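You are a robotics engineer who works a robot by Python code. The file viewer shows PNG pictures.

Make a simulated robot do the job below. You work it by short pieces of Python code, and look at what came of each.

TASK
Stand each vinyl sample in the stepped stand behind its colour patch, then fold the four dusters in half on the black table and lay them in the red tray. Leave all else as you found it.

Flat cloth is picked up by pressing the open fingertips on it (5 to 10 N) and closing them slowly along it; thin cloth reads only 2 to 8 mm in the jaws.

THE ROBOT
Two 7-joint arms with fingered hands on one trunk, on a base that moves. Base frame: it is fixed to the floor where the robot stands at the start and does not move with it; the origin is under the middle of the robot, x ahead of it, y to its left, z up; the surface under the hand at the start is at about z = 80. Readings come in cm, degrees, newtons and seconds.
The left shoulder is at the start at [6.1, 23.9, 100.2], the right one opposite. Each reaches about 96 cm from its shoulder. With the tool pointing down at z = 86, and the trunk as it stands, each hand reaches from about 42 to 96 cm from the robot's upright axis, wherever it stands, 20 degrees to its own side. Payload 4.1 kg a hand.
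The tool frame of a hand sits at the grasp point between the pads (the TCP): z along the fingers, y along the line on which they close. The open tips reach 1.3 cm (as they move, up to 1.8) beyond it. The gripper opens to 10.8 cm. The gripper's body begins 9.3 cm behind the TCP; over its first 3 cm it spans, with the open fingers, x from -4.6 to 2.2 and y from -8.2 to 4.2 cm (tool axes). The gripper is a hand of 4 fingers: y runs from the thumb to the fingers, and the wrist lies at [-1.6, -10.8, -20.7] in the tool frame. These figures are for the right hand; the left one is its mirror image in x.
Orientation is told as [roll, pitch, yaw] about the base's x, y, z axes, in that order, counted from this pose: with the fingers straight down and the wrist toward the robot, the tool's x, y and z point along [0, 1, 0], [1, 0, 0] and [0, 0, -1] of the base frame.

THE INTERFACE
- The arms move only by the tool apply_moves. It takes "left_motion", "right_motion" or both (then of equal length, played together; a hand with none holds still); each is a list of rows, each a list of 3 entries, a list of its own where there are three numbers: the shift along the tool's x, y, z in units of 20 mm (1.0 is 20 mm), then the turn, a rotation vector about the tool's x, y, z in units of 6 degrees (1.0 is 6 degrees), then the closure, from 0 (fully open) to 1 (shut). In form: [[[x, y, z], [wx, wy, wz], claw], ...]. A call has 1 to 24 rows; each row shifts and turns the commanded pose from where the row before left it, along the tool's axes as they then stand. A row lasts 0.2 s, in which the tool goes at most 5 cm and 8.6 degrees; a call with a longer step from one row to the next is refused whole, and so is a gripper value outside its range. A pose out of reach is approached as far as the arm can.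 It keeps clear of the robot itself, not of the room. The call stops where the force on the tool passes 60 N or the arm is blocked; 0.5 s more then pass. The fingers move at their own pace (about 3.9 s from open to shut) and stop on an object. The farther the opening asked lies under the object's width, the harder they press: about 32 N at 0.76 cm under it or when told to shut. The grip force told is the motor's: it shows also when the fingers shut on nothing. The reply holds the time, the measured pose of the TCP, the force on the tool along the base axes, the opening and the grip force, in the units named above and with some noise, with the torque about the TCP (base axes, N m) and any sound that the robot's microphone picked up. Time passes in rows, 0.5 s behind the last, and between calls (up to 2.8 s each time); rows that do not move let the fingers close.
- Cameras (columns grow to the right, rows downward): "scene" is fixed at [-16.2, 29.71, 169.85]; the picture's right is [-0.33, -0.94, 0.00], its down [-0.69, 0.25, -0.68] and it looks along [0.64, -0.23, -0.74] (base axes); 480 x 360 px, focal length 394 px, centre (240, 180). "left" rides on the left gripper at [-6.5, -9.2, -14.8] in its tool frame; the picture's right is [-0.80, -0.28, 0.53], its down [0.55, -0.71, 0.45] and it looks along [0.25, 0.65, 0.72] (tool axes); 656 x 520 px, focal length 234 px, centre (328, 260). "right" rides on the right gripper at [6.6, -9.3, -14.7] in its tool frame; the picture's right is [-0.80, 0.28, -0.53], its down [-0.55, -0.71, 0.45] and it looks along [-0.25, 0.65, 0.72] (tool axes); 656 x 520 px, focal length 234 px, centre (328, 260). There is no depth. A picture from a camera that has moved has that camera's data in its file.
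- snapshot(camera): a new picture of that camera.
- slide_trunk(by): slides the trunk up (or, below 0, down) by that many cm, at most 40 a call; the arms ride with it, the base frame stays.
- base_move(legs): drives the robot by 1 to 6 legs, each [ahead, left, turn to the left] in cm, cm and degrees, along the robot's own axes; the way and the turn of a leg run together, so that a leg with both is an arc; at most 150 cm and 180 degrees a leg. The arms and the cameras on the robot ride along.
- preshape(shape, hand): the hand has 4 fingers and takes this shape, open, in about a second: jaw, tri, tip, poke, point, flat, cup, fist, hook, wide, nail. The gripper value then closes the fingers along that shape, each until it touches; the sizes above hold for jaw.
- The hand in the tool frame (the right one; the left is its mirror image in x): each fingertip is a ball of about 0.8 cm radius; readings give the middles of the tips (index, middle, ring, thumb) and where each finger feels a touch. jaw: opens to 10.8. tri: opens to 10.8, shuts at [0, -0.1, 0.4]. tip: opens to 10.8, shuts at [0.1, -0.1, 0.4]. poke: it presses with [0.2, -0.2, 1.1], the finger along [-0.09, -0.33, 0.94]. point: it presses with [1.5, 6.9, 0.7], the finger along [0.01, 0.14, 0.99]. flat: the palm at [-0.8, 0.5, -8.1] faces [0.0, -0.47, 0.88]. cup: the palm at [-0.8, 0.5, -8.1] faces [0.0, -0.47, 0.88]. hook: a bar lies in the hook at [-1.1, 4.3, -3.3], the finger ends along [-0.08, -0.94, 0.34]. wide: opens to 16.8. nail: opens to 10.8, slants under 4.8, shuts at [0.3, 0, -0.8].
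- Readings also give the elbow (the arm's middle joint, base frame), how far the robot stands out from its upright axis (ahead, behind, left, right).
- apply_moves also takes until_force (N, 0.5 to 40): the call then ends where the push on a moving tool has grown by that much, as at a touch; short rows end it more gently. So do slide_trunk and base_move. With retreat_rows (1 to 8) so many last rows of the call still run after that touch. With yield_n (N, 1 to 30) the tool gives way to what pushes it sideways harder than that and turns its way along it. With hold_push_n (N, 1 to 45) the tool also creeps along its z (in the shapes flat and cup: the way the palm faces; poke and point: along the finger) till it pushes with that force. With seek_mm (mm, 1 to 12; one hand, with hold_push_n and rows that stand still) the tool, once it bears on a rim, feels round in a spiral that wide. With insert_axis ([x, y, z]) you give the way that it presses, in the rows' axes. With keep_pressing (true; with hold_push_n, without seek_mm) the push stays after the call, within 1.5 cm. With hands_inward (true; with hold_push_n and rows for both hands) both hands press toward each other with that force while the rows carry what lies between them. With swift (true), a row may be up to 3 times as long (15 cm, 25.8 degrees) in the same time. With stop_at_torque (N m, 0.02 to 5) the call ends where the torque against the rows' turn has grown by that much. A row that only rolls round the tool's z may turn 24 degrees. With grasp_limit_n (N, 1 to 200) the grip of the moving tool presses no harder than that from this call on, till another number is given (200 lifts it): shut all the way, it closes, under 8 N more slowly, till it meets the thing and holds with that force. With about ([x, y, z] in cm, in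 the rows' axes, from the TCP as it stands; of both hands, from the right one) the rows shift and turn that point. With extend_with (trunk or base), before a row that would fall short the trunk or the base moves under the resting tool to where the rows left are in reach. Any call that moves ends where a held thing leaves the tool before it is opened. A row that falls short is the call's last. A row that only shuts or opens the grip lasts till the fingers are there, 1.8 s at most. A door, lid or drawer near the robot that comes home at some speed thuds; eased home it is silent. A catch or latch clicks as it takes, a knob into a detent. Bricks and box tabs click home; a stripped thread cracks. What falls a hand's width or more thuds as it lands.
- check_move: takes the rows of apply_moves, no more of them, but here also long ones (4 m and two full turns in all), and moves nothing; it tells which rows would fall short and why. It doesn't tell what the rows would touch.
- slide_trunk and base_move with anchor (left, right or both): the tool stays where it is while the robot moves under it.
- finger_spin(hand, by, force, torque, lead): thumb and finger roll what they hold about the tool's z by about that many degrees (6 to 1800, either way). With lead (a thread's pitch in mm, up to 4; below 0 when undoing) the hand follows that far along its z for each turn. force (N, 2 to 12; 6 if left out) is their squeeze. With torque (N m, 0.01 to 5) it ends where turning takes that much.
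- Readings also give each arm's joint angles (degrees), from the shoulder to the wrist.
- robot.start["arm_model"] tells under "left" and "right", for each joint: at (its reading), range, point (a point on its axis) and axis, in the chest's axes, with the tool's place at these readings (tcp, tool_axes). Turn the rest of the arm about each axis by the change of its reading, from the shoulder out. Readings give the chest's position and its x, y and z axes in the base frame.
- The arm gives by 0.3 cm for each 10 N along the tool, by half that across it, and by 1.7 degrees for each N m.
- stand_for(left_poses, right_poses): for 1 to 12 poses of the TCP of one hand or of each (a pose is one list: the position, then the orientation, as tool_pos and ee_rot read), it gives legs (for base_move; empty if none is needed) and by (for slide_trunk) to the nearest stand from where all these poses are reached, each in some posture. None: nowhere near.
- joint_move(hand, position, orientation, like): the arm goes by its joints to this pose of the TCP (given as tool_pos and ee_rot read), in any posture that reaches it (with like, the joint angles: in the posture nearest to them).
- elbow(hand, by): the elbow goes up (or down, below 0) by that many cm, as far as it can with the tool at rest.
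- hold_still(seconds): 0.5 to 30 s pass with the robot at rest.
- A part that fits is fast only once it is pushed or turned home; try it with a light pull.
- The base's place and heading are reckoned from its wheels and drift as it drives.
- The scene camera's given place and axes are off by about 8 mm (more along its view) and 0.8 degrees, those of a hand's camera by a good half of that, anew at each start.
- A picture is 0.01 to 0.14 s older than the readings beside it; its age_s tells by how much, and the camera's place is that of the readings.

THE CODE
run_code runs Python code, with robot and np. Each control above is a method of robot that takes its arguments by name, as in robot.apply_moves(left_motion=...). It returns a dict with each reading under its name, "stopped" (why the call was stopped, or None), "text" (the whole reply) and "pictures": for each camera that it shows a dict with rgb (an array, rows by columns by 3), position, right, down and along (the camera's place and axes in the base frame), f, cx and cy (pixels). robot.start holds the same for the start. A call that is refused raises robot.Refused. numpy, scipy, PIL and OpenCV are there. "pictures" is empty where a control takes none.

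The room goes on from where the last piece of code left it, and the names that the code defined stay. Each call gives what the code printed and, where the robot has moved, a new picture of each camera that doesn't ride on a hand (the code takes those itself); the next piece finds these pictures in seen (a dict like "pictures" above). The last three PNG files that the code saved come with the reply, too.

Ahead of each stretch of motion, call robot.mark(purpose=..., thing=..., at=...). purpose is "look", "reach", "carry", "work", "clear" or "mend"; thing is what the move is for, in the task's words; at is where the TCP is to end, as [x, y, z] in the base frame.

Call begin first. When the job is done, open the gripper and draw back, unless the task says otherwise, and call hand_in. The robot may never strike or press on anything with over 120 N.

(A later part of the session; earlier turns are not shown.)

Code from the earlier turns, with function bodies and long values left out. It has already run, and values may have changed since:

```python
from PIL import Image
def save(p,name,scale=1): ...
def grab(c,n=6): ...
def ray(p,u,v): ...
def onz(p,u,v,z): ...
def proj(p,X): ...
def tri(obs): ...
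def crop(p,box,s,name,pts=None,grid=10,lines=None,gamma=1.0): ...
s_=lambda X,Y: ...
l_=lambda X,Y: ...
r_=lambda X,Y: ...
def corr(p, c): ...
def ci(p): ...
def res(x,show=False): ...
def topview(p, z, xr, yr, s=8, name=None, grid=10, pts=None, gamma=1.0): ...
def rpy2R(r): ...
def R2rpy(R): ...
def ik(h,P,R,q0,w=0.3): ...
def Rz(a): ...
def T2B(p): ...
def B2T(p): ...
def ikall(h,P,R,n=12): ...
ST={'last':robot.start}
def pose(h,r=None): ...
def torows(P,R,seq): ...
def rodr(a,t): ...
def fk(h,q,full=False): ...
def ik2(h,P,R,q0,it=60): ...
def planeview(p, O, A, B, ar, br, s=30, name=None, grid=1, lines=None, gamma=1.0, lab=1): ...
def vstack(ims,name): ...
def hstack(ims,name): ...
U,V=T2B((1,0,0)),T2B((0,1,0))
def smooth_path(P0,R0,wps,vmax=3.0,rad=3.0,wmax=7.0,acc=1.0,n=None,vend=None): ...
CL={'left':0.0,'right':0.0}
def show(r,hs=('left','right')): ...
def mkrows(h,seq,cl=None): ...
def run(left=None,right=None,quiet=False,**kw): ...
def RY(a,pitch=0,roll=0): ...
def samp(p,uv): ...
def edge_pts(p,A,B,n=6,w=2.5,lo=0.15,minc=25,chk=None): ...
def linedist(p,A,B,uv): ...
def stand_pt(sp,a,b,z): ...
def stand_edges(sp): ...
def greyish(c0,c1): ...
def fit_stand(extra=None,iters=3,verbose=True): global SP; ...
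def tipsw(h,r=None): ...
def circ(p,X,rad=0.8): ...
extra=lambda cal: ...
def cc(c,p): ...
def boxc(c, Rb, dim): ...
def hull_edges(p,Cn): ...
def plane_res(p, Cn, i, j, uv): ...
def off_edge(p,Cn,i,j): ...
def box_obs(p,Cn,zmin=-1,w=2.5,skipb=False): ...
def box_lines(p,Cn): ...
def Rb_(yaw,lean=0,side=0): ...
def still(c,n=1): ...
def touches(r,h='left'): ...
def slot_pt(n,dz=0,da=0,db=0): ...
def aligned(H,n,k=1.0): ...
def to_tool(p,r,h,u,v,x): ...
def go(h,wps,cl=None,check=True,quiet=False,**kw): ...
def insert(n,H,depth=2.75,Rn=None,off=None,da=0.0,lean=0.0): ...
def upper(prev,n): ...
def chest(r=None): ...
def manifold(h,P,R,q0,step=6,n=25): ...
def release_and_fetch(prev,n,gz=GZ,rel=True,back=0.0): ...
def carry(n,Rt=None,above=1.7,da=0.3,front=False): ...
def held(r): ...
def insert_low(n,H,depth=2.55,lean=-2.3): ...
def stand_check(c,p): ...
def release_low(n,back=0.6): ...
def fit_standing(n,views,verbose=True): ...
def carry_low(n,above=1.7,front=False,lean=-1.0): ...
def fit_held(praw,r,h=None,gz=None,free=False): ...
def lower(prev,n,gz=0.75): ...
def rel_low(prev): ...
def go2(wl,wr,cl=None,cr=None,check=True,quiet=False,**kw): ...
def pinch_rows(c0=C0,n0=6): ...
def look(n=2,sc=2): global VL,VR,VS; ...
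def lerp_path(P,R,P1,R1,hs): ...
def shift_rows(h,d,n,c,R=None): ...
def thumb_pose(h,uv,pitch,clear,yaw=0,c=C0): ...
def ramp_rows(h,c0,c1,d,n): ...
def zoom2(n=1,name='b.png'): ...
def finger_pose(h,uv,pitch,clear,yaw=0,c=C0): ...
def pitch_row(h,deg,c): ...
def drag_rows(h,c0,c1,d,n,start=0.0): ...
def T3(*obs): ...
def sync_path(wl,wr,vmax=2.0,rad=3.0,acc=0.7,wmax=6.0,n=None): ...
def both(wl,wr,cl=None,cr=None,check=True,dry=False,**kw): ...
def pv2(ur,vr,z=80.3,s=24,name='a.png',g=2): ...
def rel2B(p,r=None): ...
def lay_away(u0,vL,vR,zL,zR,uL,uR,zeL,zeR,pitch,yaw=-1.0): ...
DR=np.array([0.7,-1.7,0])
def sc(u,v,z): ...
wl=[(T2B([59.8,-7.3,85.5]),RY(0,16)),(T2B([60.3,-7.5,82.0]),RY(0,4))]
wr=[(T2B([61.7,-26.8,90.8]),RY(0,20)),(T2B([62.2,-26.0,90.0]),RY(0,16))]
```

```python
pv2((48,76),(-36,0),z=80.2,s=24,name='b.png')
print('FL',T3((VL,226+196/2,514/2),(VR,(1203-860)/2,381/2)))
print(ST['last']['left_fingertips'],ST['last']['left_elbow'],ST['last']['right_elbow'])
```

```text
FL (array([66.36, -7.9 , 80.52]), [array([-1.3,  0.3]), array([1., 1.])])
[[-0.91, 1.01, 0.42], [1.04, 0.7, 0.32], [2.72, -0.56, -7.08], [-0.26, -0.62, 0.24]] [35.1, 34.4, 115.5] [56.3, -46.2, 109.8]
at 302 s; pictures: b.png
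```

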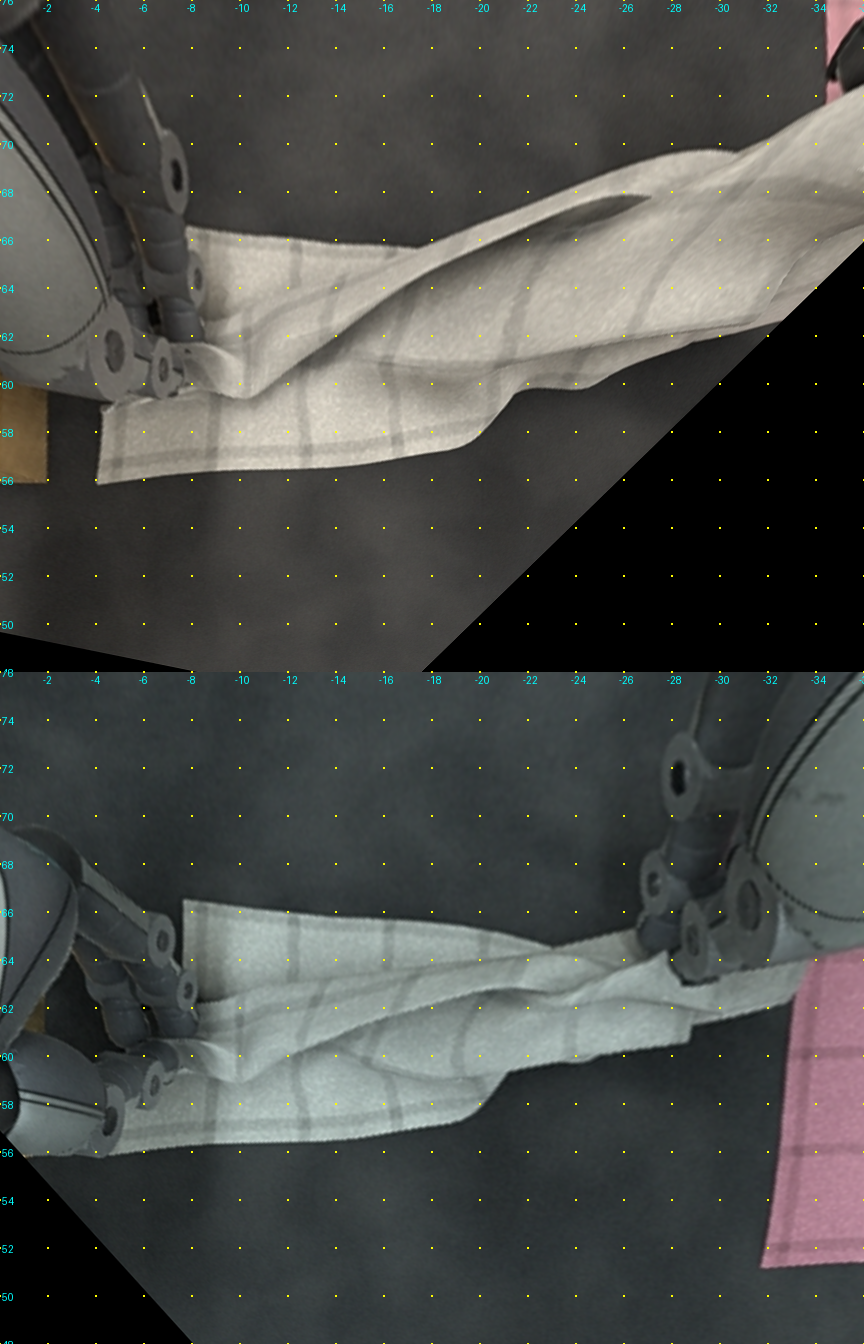

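```python
P,R=finger_pose('left',(64.2,-14.5),20,0.7,yaw=-22,c=0.85)
print(np.round(B2T(P),2))
wl=[(T2B([60.3,-7.5,83.2]),RY(0,4)),(T2B([61,-8.0,87.5]),RY(-6,8)),(P+[0,0,4.5]+1.0*U,R),(P,R)]
seq=smooth_path(*pose('left'),wl,vmax=1.8,rad=2.0,acc=0.7)
rows=still(0.8,1)+still(0.7,1)+mkrows('left',seq,np.interp(np.linspace(0,1,len(seq)),[0,0.4,0.8,1],[0.7,0.7,0.85,0.85]))
ck=robot.check_move(left_motion=rows)['text']; print(len(rows),ck); assert 'short' not in ck
robot.mark(purpose='mend',thing='white duster',at=[float(x) for x in P])
r=run(left=rows)
look(3); pv2((48,76),(-36,0),z=80.2,s=24,name='b.png')
```

```text
[ 62.94 -13.99  82.44]
14 every row is in reach
left fingertips at the last pose, as now bent (base frame): [[65.1, -0.2, 81.3], [65.1, 1.7, 81.5], [66.8, 3.2, 88.8], [63.8, 0.7, 82.0]]
t 307.3 stopped: None
left T [ 62.86 -14.04  82.02] rot [-0.1, 20.4, -8.9] F [-0.8, 2.0, 0.1] w 1.82 gf 14.2 q [106, 46, -99, 110, 89, -59, 65]
at 308 s; pictures: scene, a.png, b.png
```

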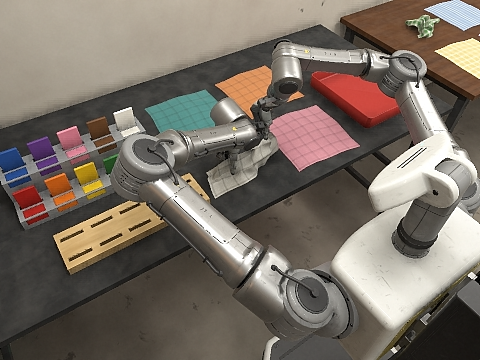

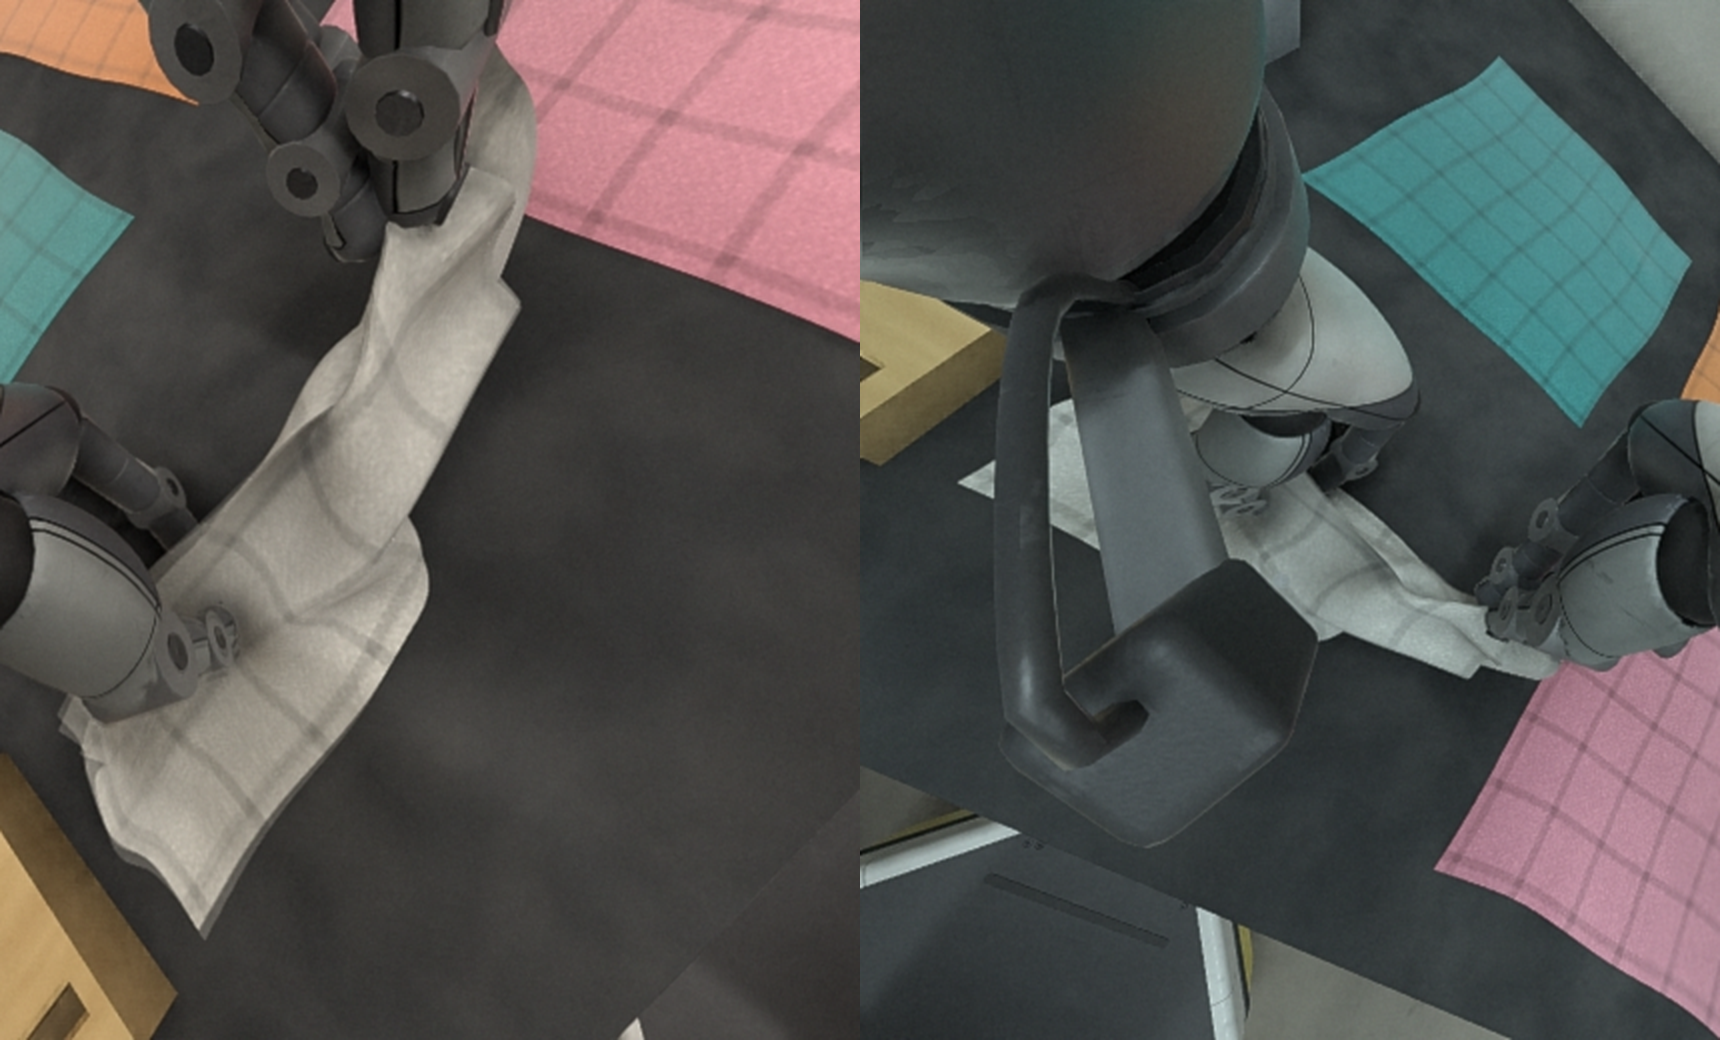

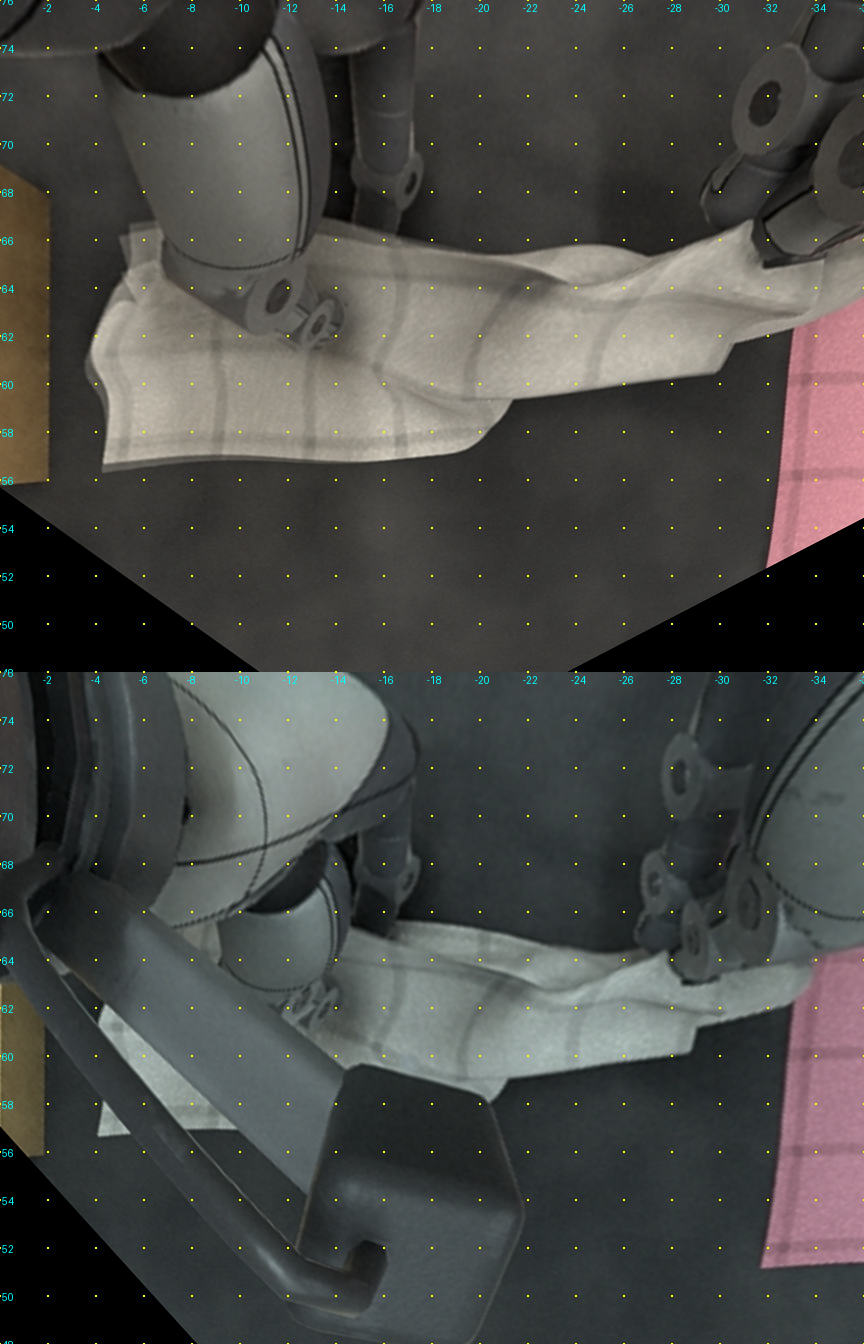

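```python
print(ST['last']['left_fingertips'],touches(ST['last'],'left'))
def tipdrag(h,kind,uv1,c1,pitch1,yaw1,n,pitch0,yaw0,cend=0.85):
    """slide the finger (or thumb) contact point to uv1 while closure and tilt change; keeps the tip's height"""
    P,R=pose(h); c0=CL[h]
    off=lambda c:(np.array([0,6.15-5.35*c,0.42-0.0*c]) if kind=='f' else np.array([(1 if h=='left' else -1)*(0.7-0.8*c),-(6.1-5.3*c),0.27]))
    X0=P+R@off(c0); X1=T2B([uv1[0],uv1[1],X0[2]])
    w=np.sin(np.linspace(0,np.pi,n+2)[1:-1])**0.5; k=np.cumsum(w)/w.sum()
    seq=[];cs=[]
    for i,x in enumerate(k):
        kc=min(1,(i+1)/(n*cend)); c=c0+(c1-c0)*kc
        Rk=RY(yaw0+(yaw1-yaw0)*x,pitch0+(pitch1-pitch0)*x)
        seq.append((X0+(X1-X0)*x-Rk@off(c),Rk)); cs.append(c)
    return mkrows(h,seq,cs)
rows=tipdrag('left','f',(70.5,-14.3),0.35,24,-22,12,20.4,-22.2)
print(robot.check_move(left_motion=rows)['text'])
robot.mark(purpose='mend',thing='white duster',at=[float(x) for x in T2B([66.5,-12.5,83.2])])
r=run(left=rows,hold_push_n=5)
print(r['left_fingertips'],touches(r,'left'))
look(3); pv2((48,80),(-36,0),z=80.2,s=20,name='b.png')
```

```text
[[-0.92, 1.27, 0.43], [1.05, 1.45, 0.31], [2.72, -0.75, -6.0], [0.02, -1.4, 0.18]] []
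every row is in reach
left fingertips at the last pose, as now bent (base frame): [[69.2, 1.7, 82.1], [69.7, 3.6, 82.2], [70.4, 5.3, 89.1], [66.7, 3.1, 83.6]]
t 311.4 stopped: None
left T [ 66.23 -12.75  82.78] rot [-0.4, 22.5, -9.2] F [-16.3, 0.1, 24.1] w 6.9 gf 0.1 q [104, 44, -97, 100, 95, -62, 55]
[[-0.84, 4.12, 0.34], [0.9, 4.41, 0.33], [2.73, -0.74, -5.94], [0.49, -4.25, 0.32]] []
at 313 s; pictures: scene, a.png, b.png
```

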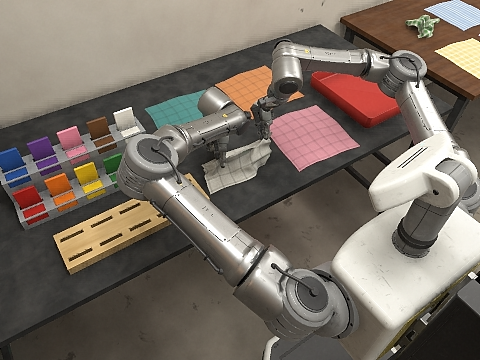

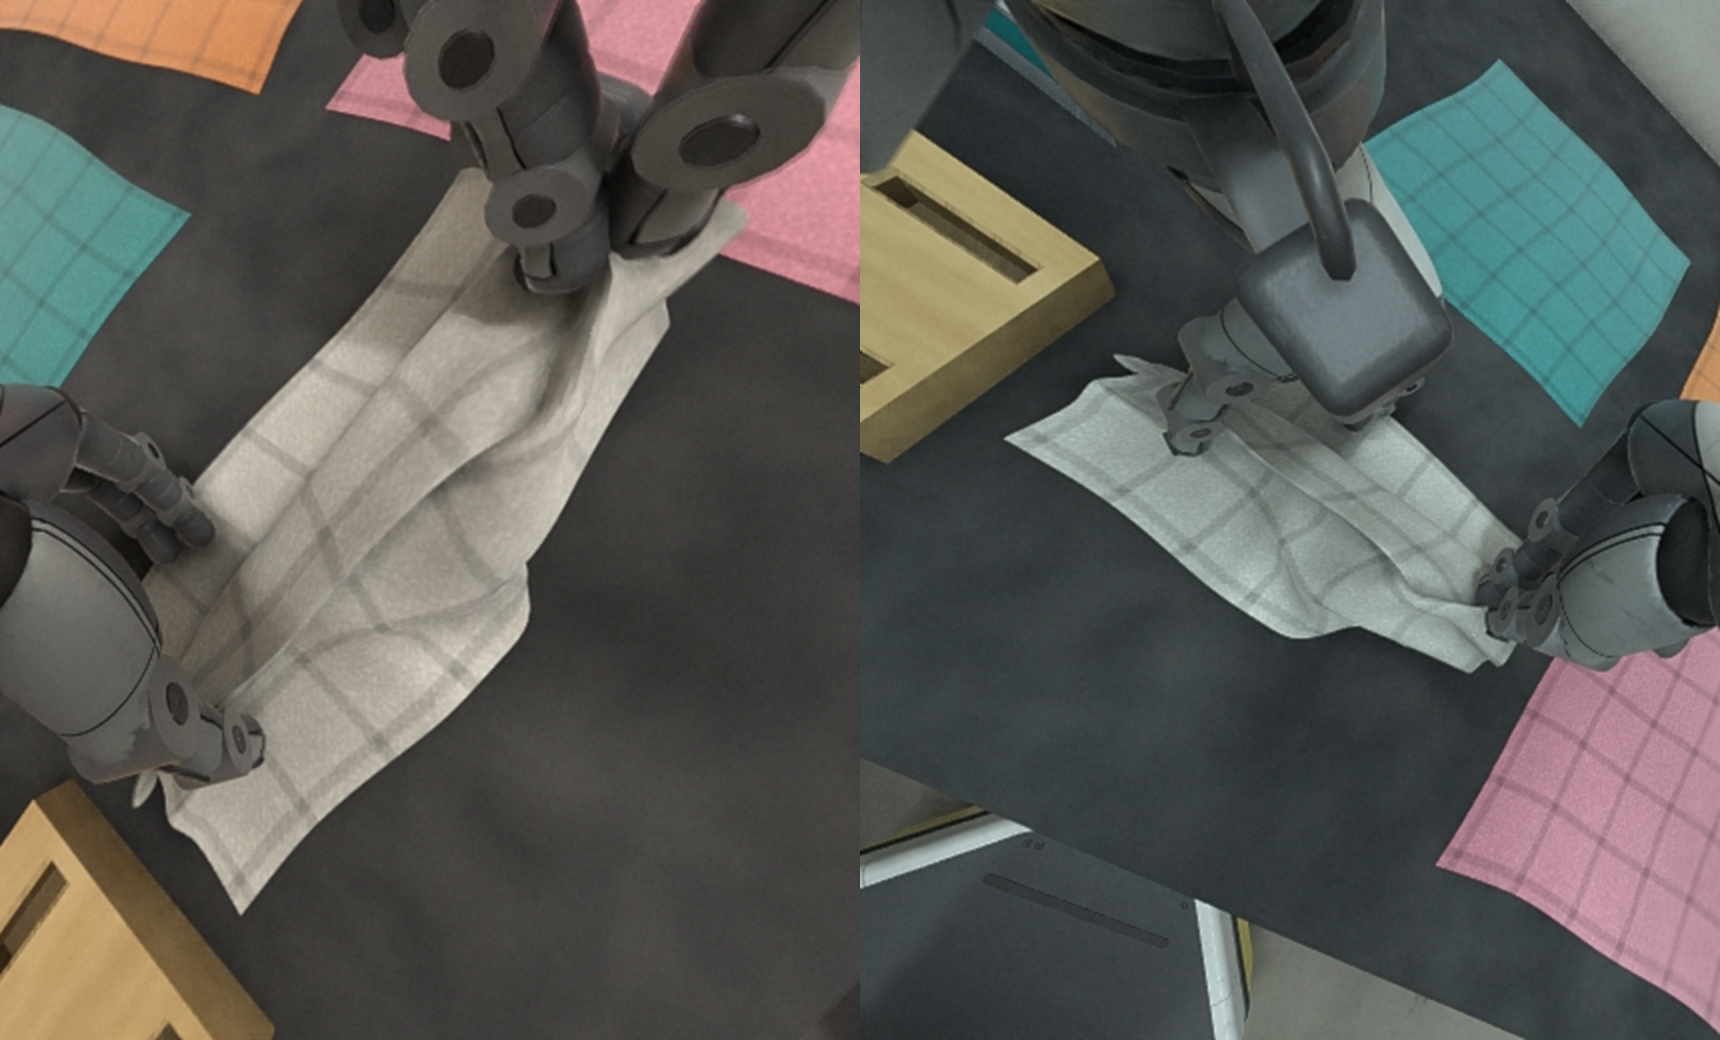

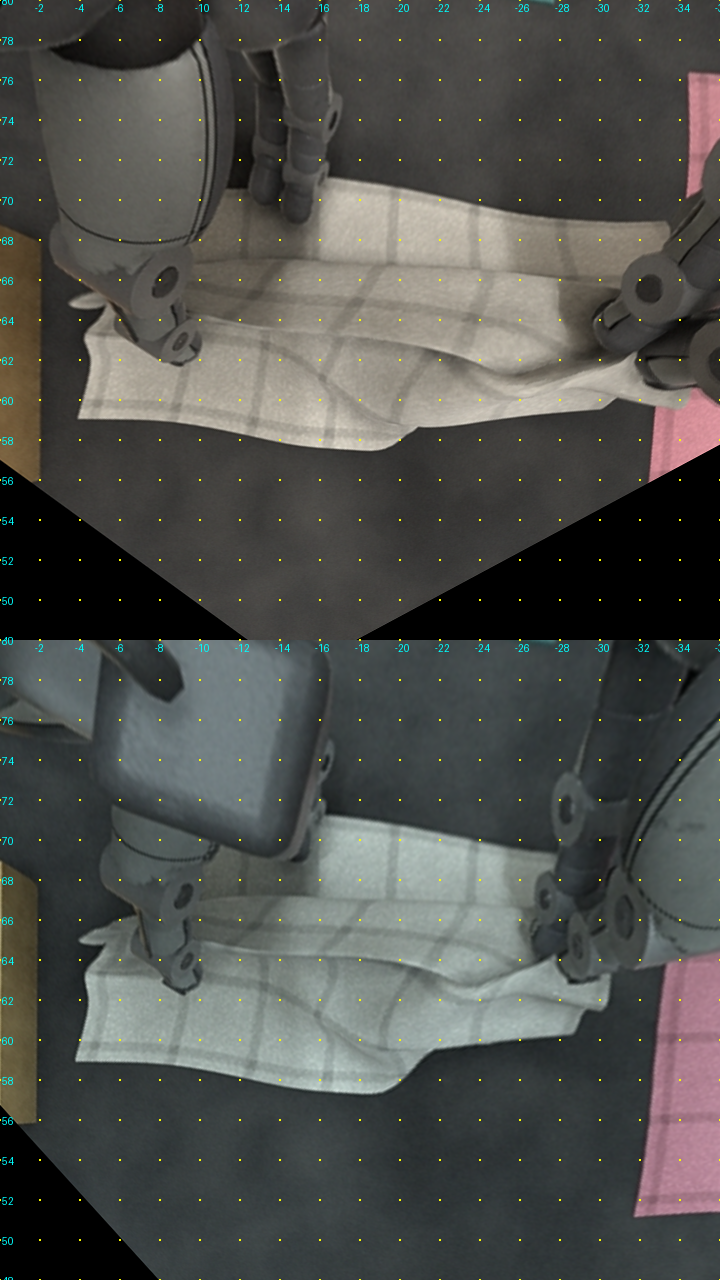

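```python
PL,RL=pose('left');PR,RR=pose('right')
wl=[(PL+[0,0,0.55]+0.3*U,RL),(PL+[0,0,0.55]+6.3*U,RL)]
wr=[(PR+[0,0,1.2]+0.3*U,RR),(T2B([68.5,-26.3,93.3]),RY(0,16))]
robot.mark(purpose='mend',thing='white duster',at=[float(x) for x in wl[-1][0]])
r=both(wl,wr,0.35,1.0,vmax=1.0,acc=0.6,rad=0.3)
look(3); pv2((52,82),(-36,0),z=80.2,s=20,name='b.png')
```

```text
t 316.3 stopped: None
left T [ 72.75 -12.79  82.98] rot [-0.3, 23.1, -9.0] F [-8.6, -0.9, 16.3] w 7.03 gf 0.0 q [102, 38, -94, 83, 99, -66, 43]
right T [ 68.66 -26.38  93.18] rot [0.1, 15.8, 13.2] F [-0.2, -2.0, -0.7] w 0.0 gf 15.0 q [94, 47, -68, 77, -96, 88, -131]
at 316 s; pictures: scene, a.png, b.png
```

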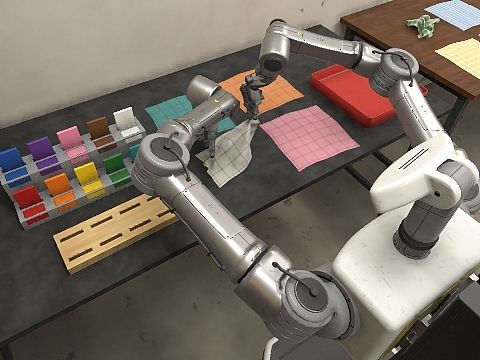

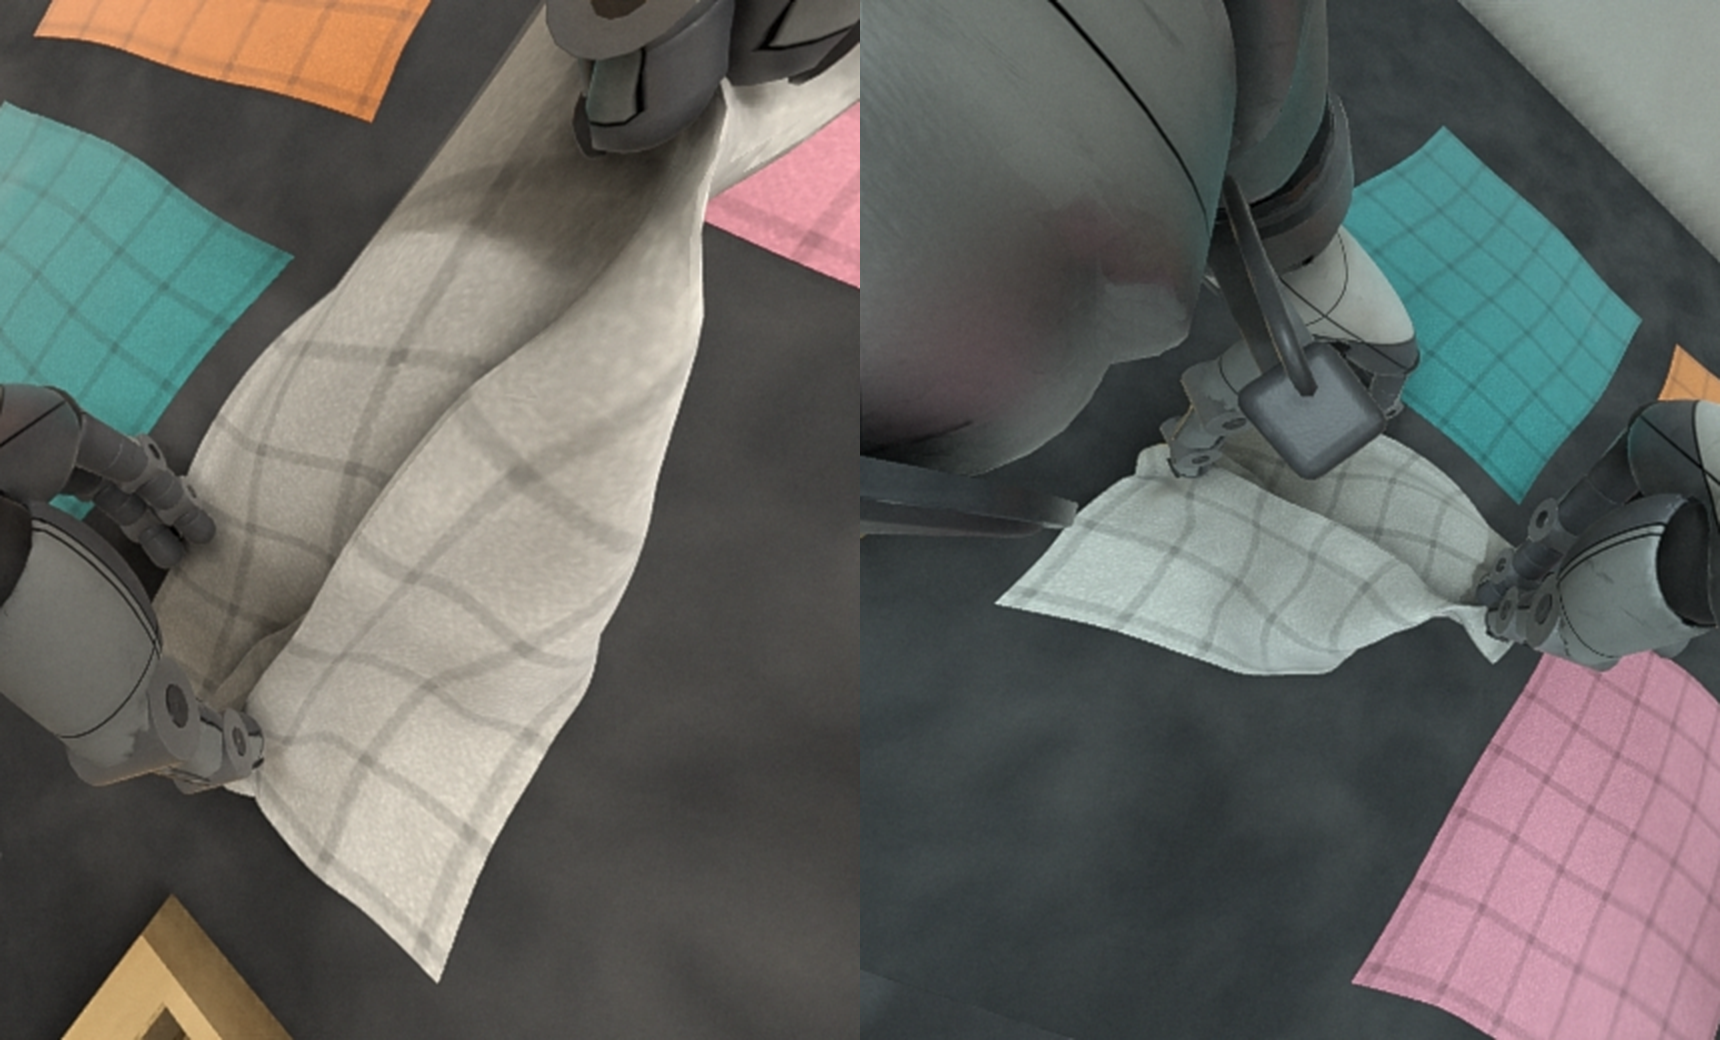

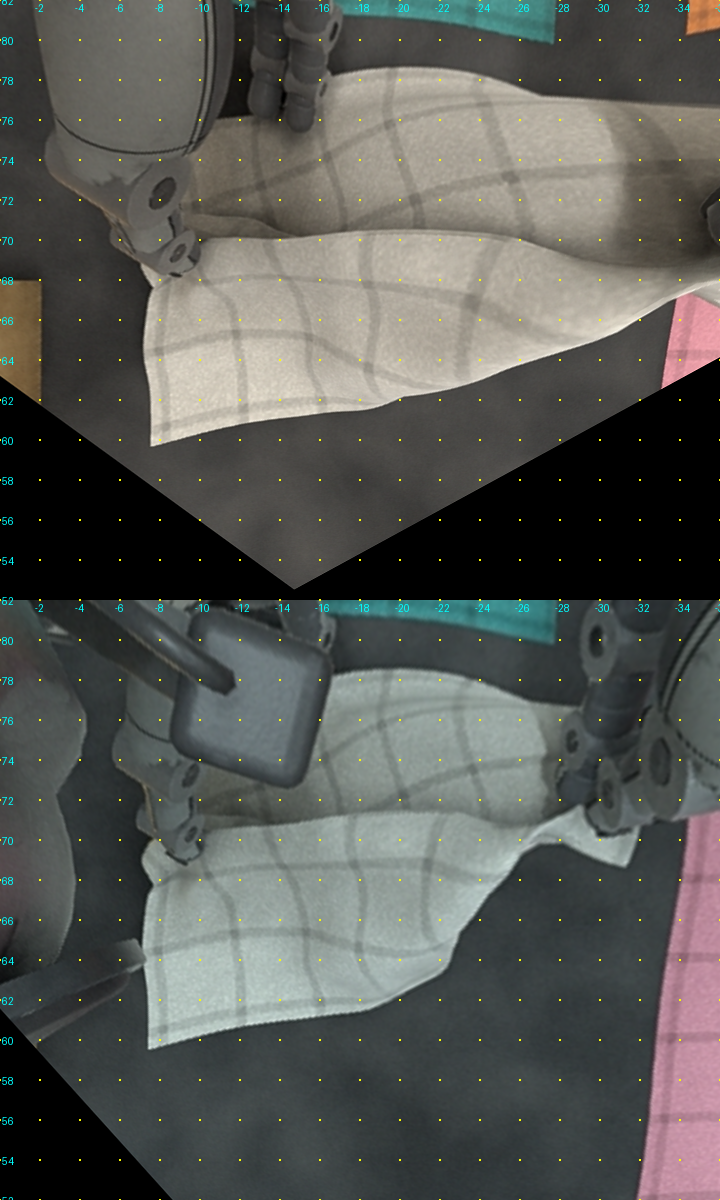

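```python
S=grab('scene',8)
a=Image.fromarray((255*(np.clip(S['rgb'],0,255)/255)**0.9).astype(np.uint8)).crop((195,105,285,195)).resize((810,810),Image.BICUBIC)
Rx=grab('right',3);Lx=grab('left',3)
b=Image.fromarray(Rx['rgb'].astype(np.uint8)).crop((200,220,380,400)).resize((810,810),Image.BICUBIC)
hstack([a,b],'a.png')
Image.fromarray(Lx['rgb'].astype(np.uint8)).resize((1312,1040),Image.BICUBIC).save('b.png')
```

```text
at 316 s; pictures: a.png, b.png
```

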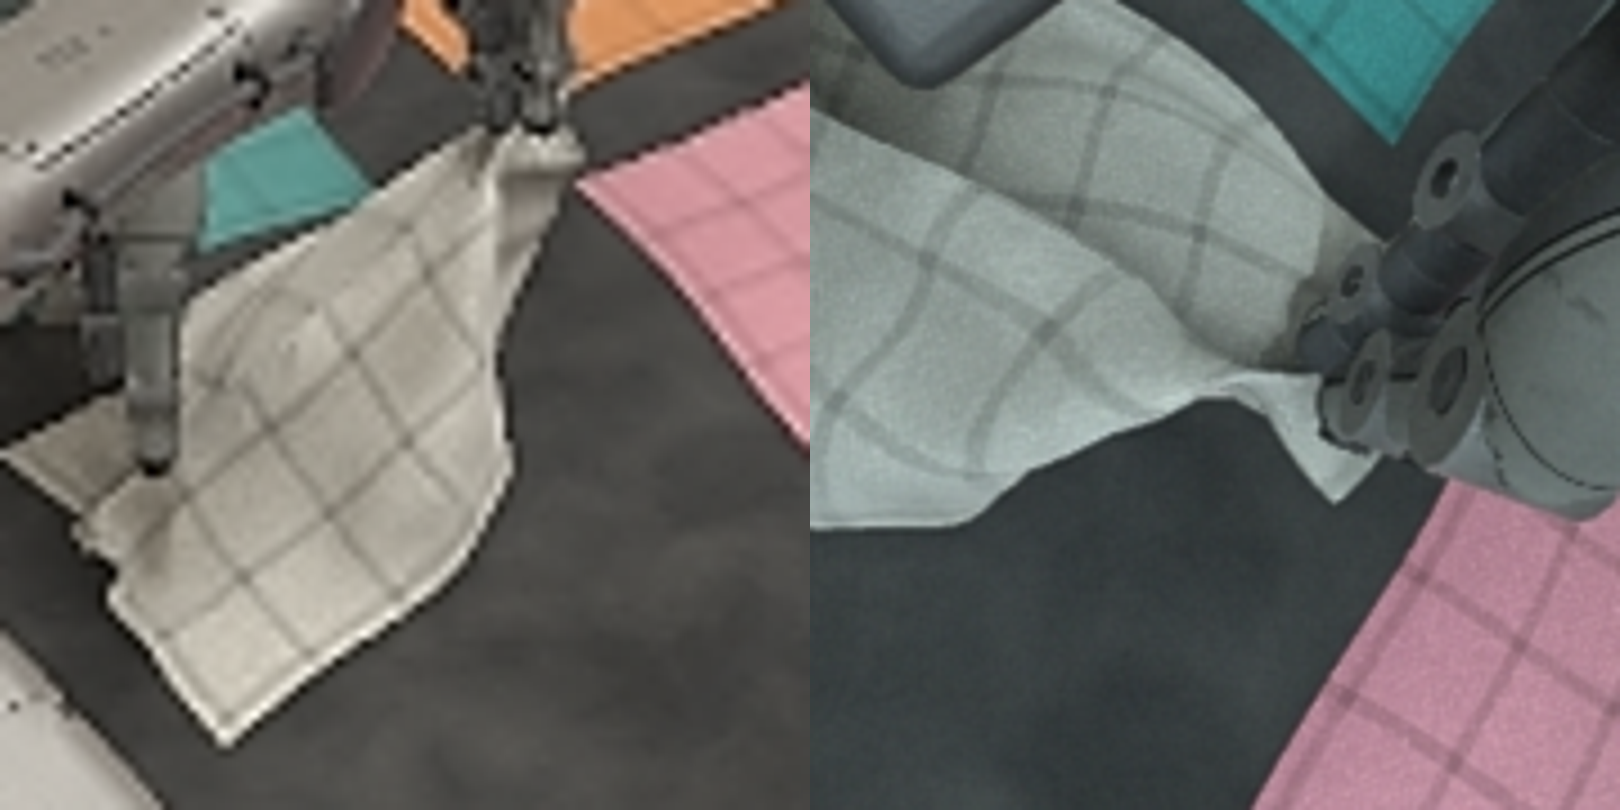

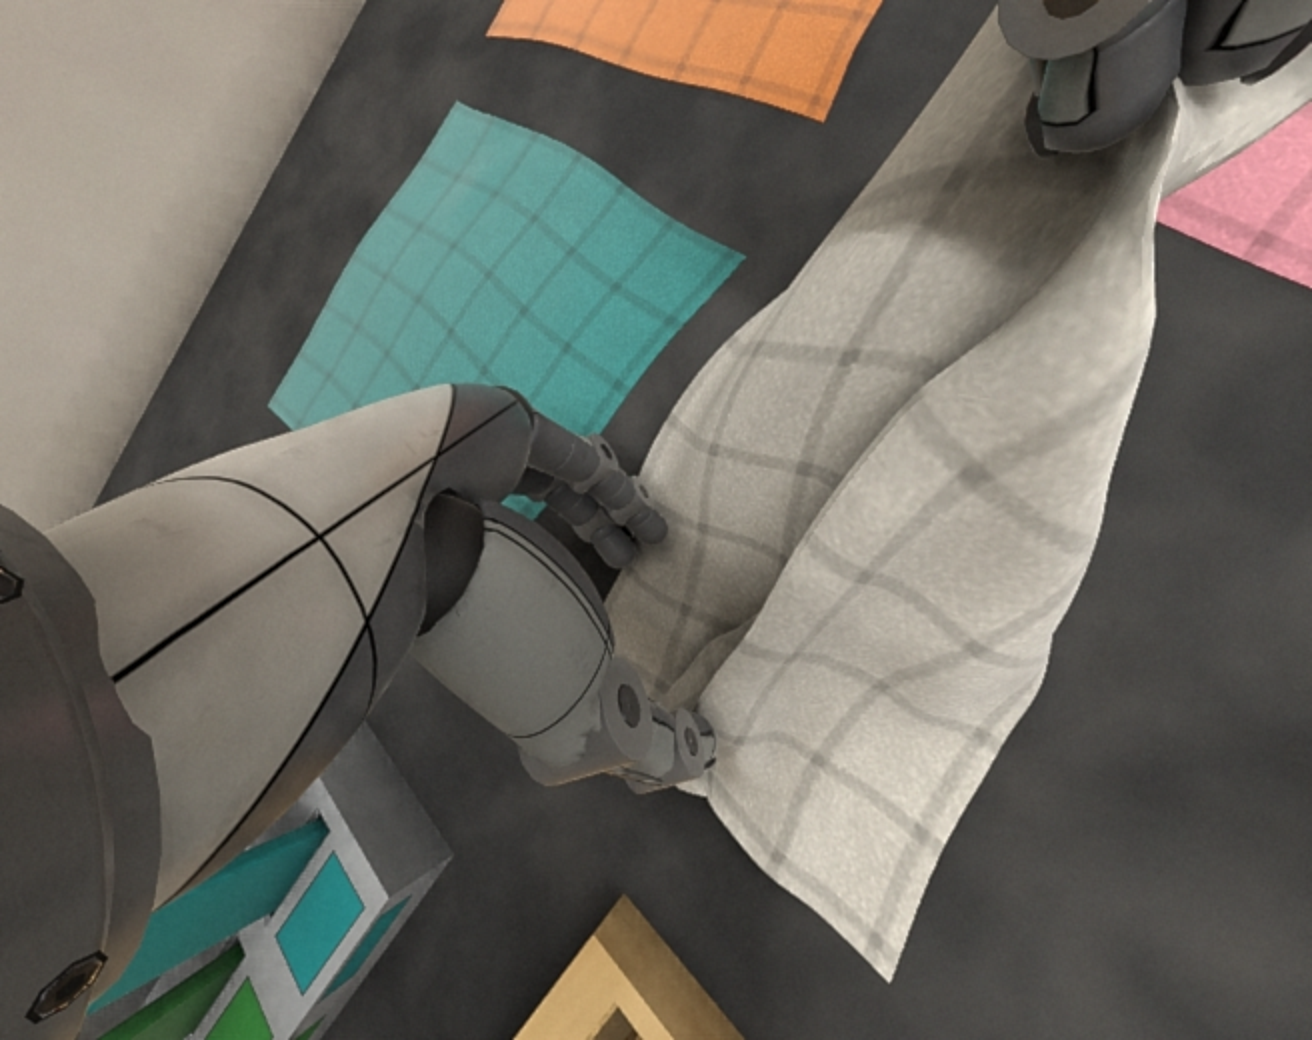

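```python
PL,RL=pose('left')
wl=[(PL+[0,0,0.3],RL)]
wr=[(T2B([66.6,-26.4,89.3]),RY(0,8,14))]
robot.mark(purpose='mend',thing='white duster',at=[float(x) for x in wr[-1][0]])
r=both(wl,wr,0.35,1.0,vmax=1.0,acc=0.5)
look(3); pv2((52,82),(-36,0),z=80.2,s=20,name='b.png')
```

```text
t 318.4 stopped: None
left T [ 72.8  -12.73  83.02] rot [-0.3, 23.4, -8.9] F [-5.4, 0.7, 10.6] w 7.16 gf 0.0 q [102, 38, -94, 83, 100, -66, 43]
right T [ 66.62 -26.38  89.31] rot [14.1, 8.0, 13.4] F [-0.3, 0.4, 0.5] w 0.0 gf 15.2 q [85, 56, -63, 94, -101, 73, -118]
at 318 s; pictures: scene, a.png, b.png
```

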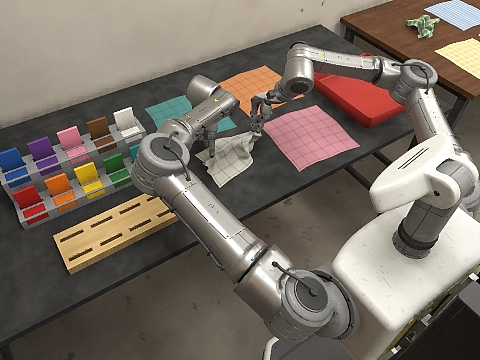

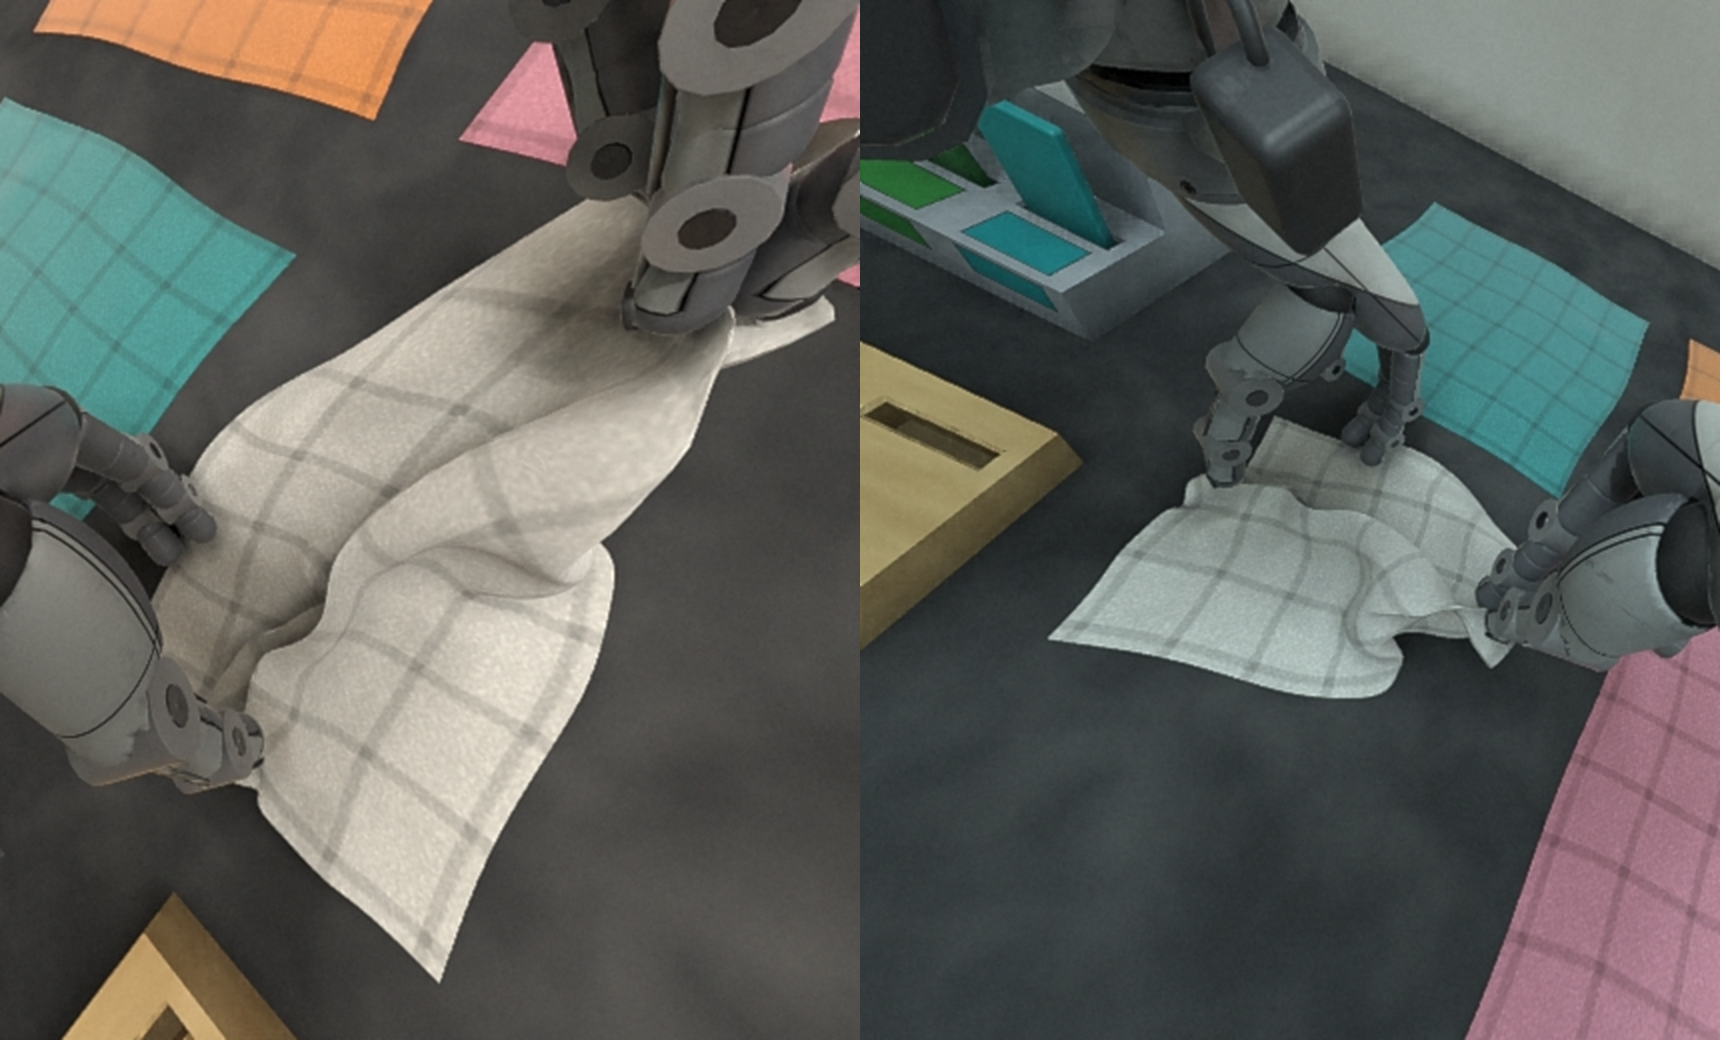

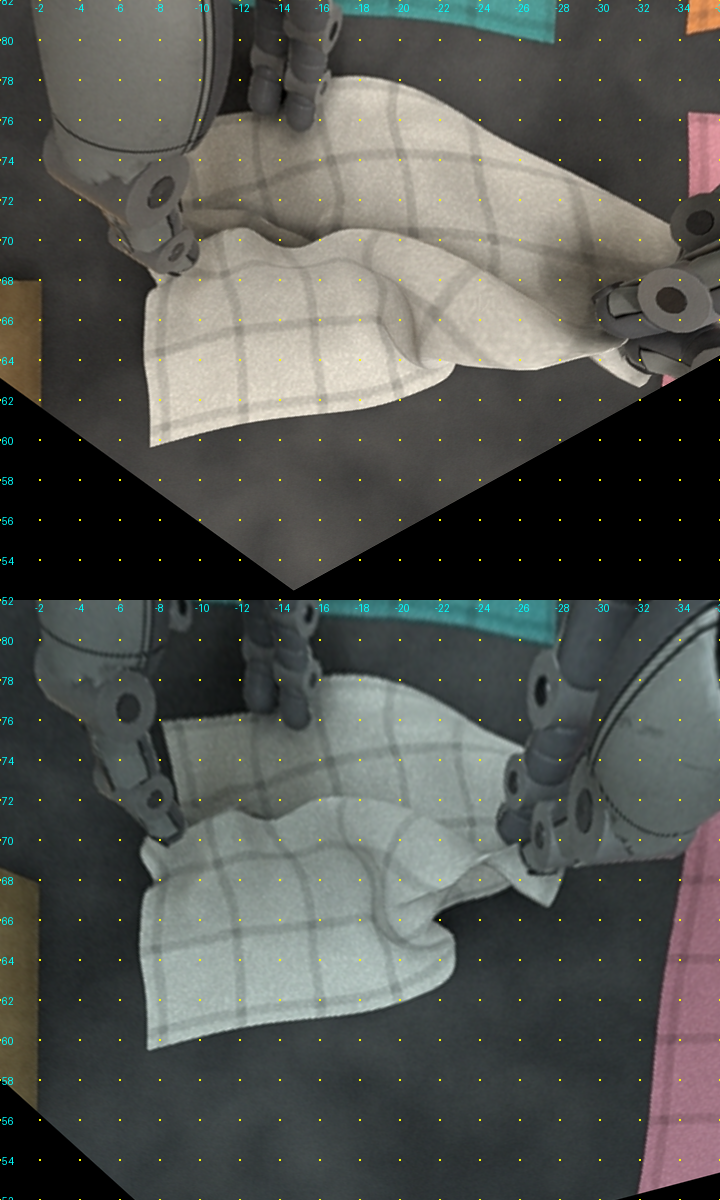

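```python
def fpose(uv,pitch,clear,yaw,c,roll=0):
    R=RY(yaw,pitch,roll); t=np.array([0,(6.15-5.35*c),0.40])
    return T2B([uv[0],uv[1],80.0+0.8+clear+0.95*abs(np.sin(np.radians(roll)))])-R@t,R
PL,RL=pose('left')
P,R=fpose((63.0,-17.3),22,0.45,-25,0.7,-6)
print(np.round(B2T(P),2))
wl=[(PL+[0,0,5]+1.0*V,RL),(P+[0,0,5.5]+1.5*V,R),(P,R)]
seq=smooth_path(PL,RL,wl,vmax=2.0,rad=2.5,acc=0.8)
rows=mkrows('left',seq,np.interp(np.linspace(0,1,len(seq)),[0,0.25,0.85,1],[0.35,0.35,0.7,0.7]))
ck=robot.check_move(left_motion=rows)['text']; print(len(rows),ck); assert 'short' not in ck
# clearance between left hand/wrist and right hand/camera
def pts(h,P,R):
    m=-1 if h=='left' else 1
    return {'cam':(P+R@[m*6.6,-9.3,-15.7],2.8),'wrist':(P+R@[m*-1.6,-10.8,-20.7],5.5),'palm':(P+R@[m*-1.2,-2,-11],5.5),'fing':(P+R@[0,1,-3],3)}
def clear2(PL,RL,PR,RR):
    a,b=pts('left',PL,RL),pts('right',PR,RR)
    return min((round(float(np.linalg.norm(a[i][0]-b[j][0])-a[i][1]-b[j][1]),1),i,j) for i in a for j in b)
print([clear2(p,r_,*pose('right')) for p,r_ in seq[::2]+[seq[-1]]])
```

```text
[ 61.13 -16.38  82.62]
14 every row is in reach
left fingertips at the last pose, as now bent (base frame): [[67.0, -3.6, 80.2], [67.4, -1.7, 80.0], [65.4, 1.1, 87.7], [59.4, -0.5, 83.4]]
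[(4.4, 'cam', 'palm'), (5.4, 'cam', 'cam'), (3.0, 'cam', 'cam'), (0.9, 'cam', 'cam'), (0.3, 'cam', 'cam'), (0.9, 'cam', 'cam'), (2.1, 'cam', 'cam'), (2.3, 'cam', 'cam')]
at 318 s; pictures: scene
```

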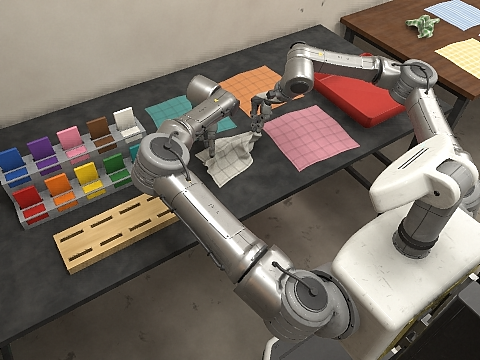

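```python
P,R=fpose((63.0,-17.0),18,0.45,-42,0.7,-12)
wl=[(PL+[0,0,5]+2.0*V,RY(-30,22,-6)),(P+[0,0,5.5]+2.5*V,R),(P,R)]
seq=smooth_path(PL,RL,wl,vmax=2.0,rad=2.5,acc=0.8)
rows=mkrows('left',seq,np.interp(np.linspace(0,1,len(seq)),[0,0.25,0.85,1],[0.35,0.35,0.7,0.7]))
ck=robot.check_move(left_motion=rows)['text']; print(len(rows),ck); assert 'short' not in ck
cl_=[clear2(p,r_,*pose('right')) for p,r_ in seq]; print(min(cl_)); assert min(cl_)[0]>2.5
robot.mark(purpose='mend',thing='white duster',at=[float(x) for x in P])
r=run(left=rows)
if r['stopped'] is None:
    d=-8.0*U+2.5*V
    rows=still(0.7,2)+shift_rows('left',d,11,0.7)
    ck=robot.check_move(left_motion=rows)['text']; assert 'short' not in ck,ck
    robot.mark(purpose='mend',thing='white duster',at=[float(x) for x in P+d])
    r=run(left=rows,hold_push_n=5)
look(3); pv2((48,82),(-36,0),z=80.2,s=18,name='b.png')
```

```text
14 every row is in reach
left fingertips at the last pose, as now bent (base frame): [[66.5, -3.7, 80.5], [67.3, -2.1, 80.1], [66.0, 2.1, 87.4], [59.9, 1.6, 83.1]]
(4.7, 'cam', 'palm')
t 321.7 stopped: None
left T [ 61.42 -15.43  82.12] rot [-12.0, 18.5, -28.4] F [1.5, 2.1, -1.7] w 3.1 gf 0.1 q [98, 49, -90, 109, 98, -54, 43]
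t 324.8 stopped: None
left T [ 53.5  -12.94  82.09] rot [-11.8, 18.2, -28.4] F [2.5, 0.2, 4.7] w 3.2 gf 0.0 q [98, 57, -90, 127, 90, -53, 55]
  | left_touch: [-, [1.39, 2.11, 1.16], -, -]
at 325 s; pictures: scene, a.png, b.png
```

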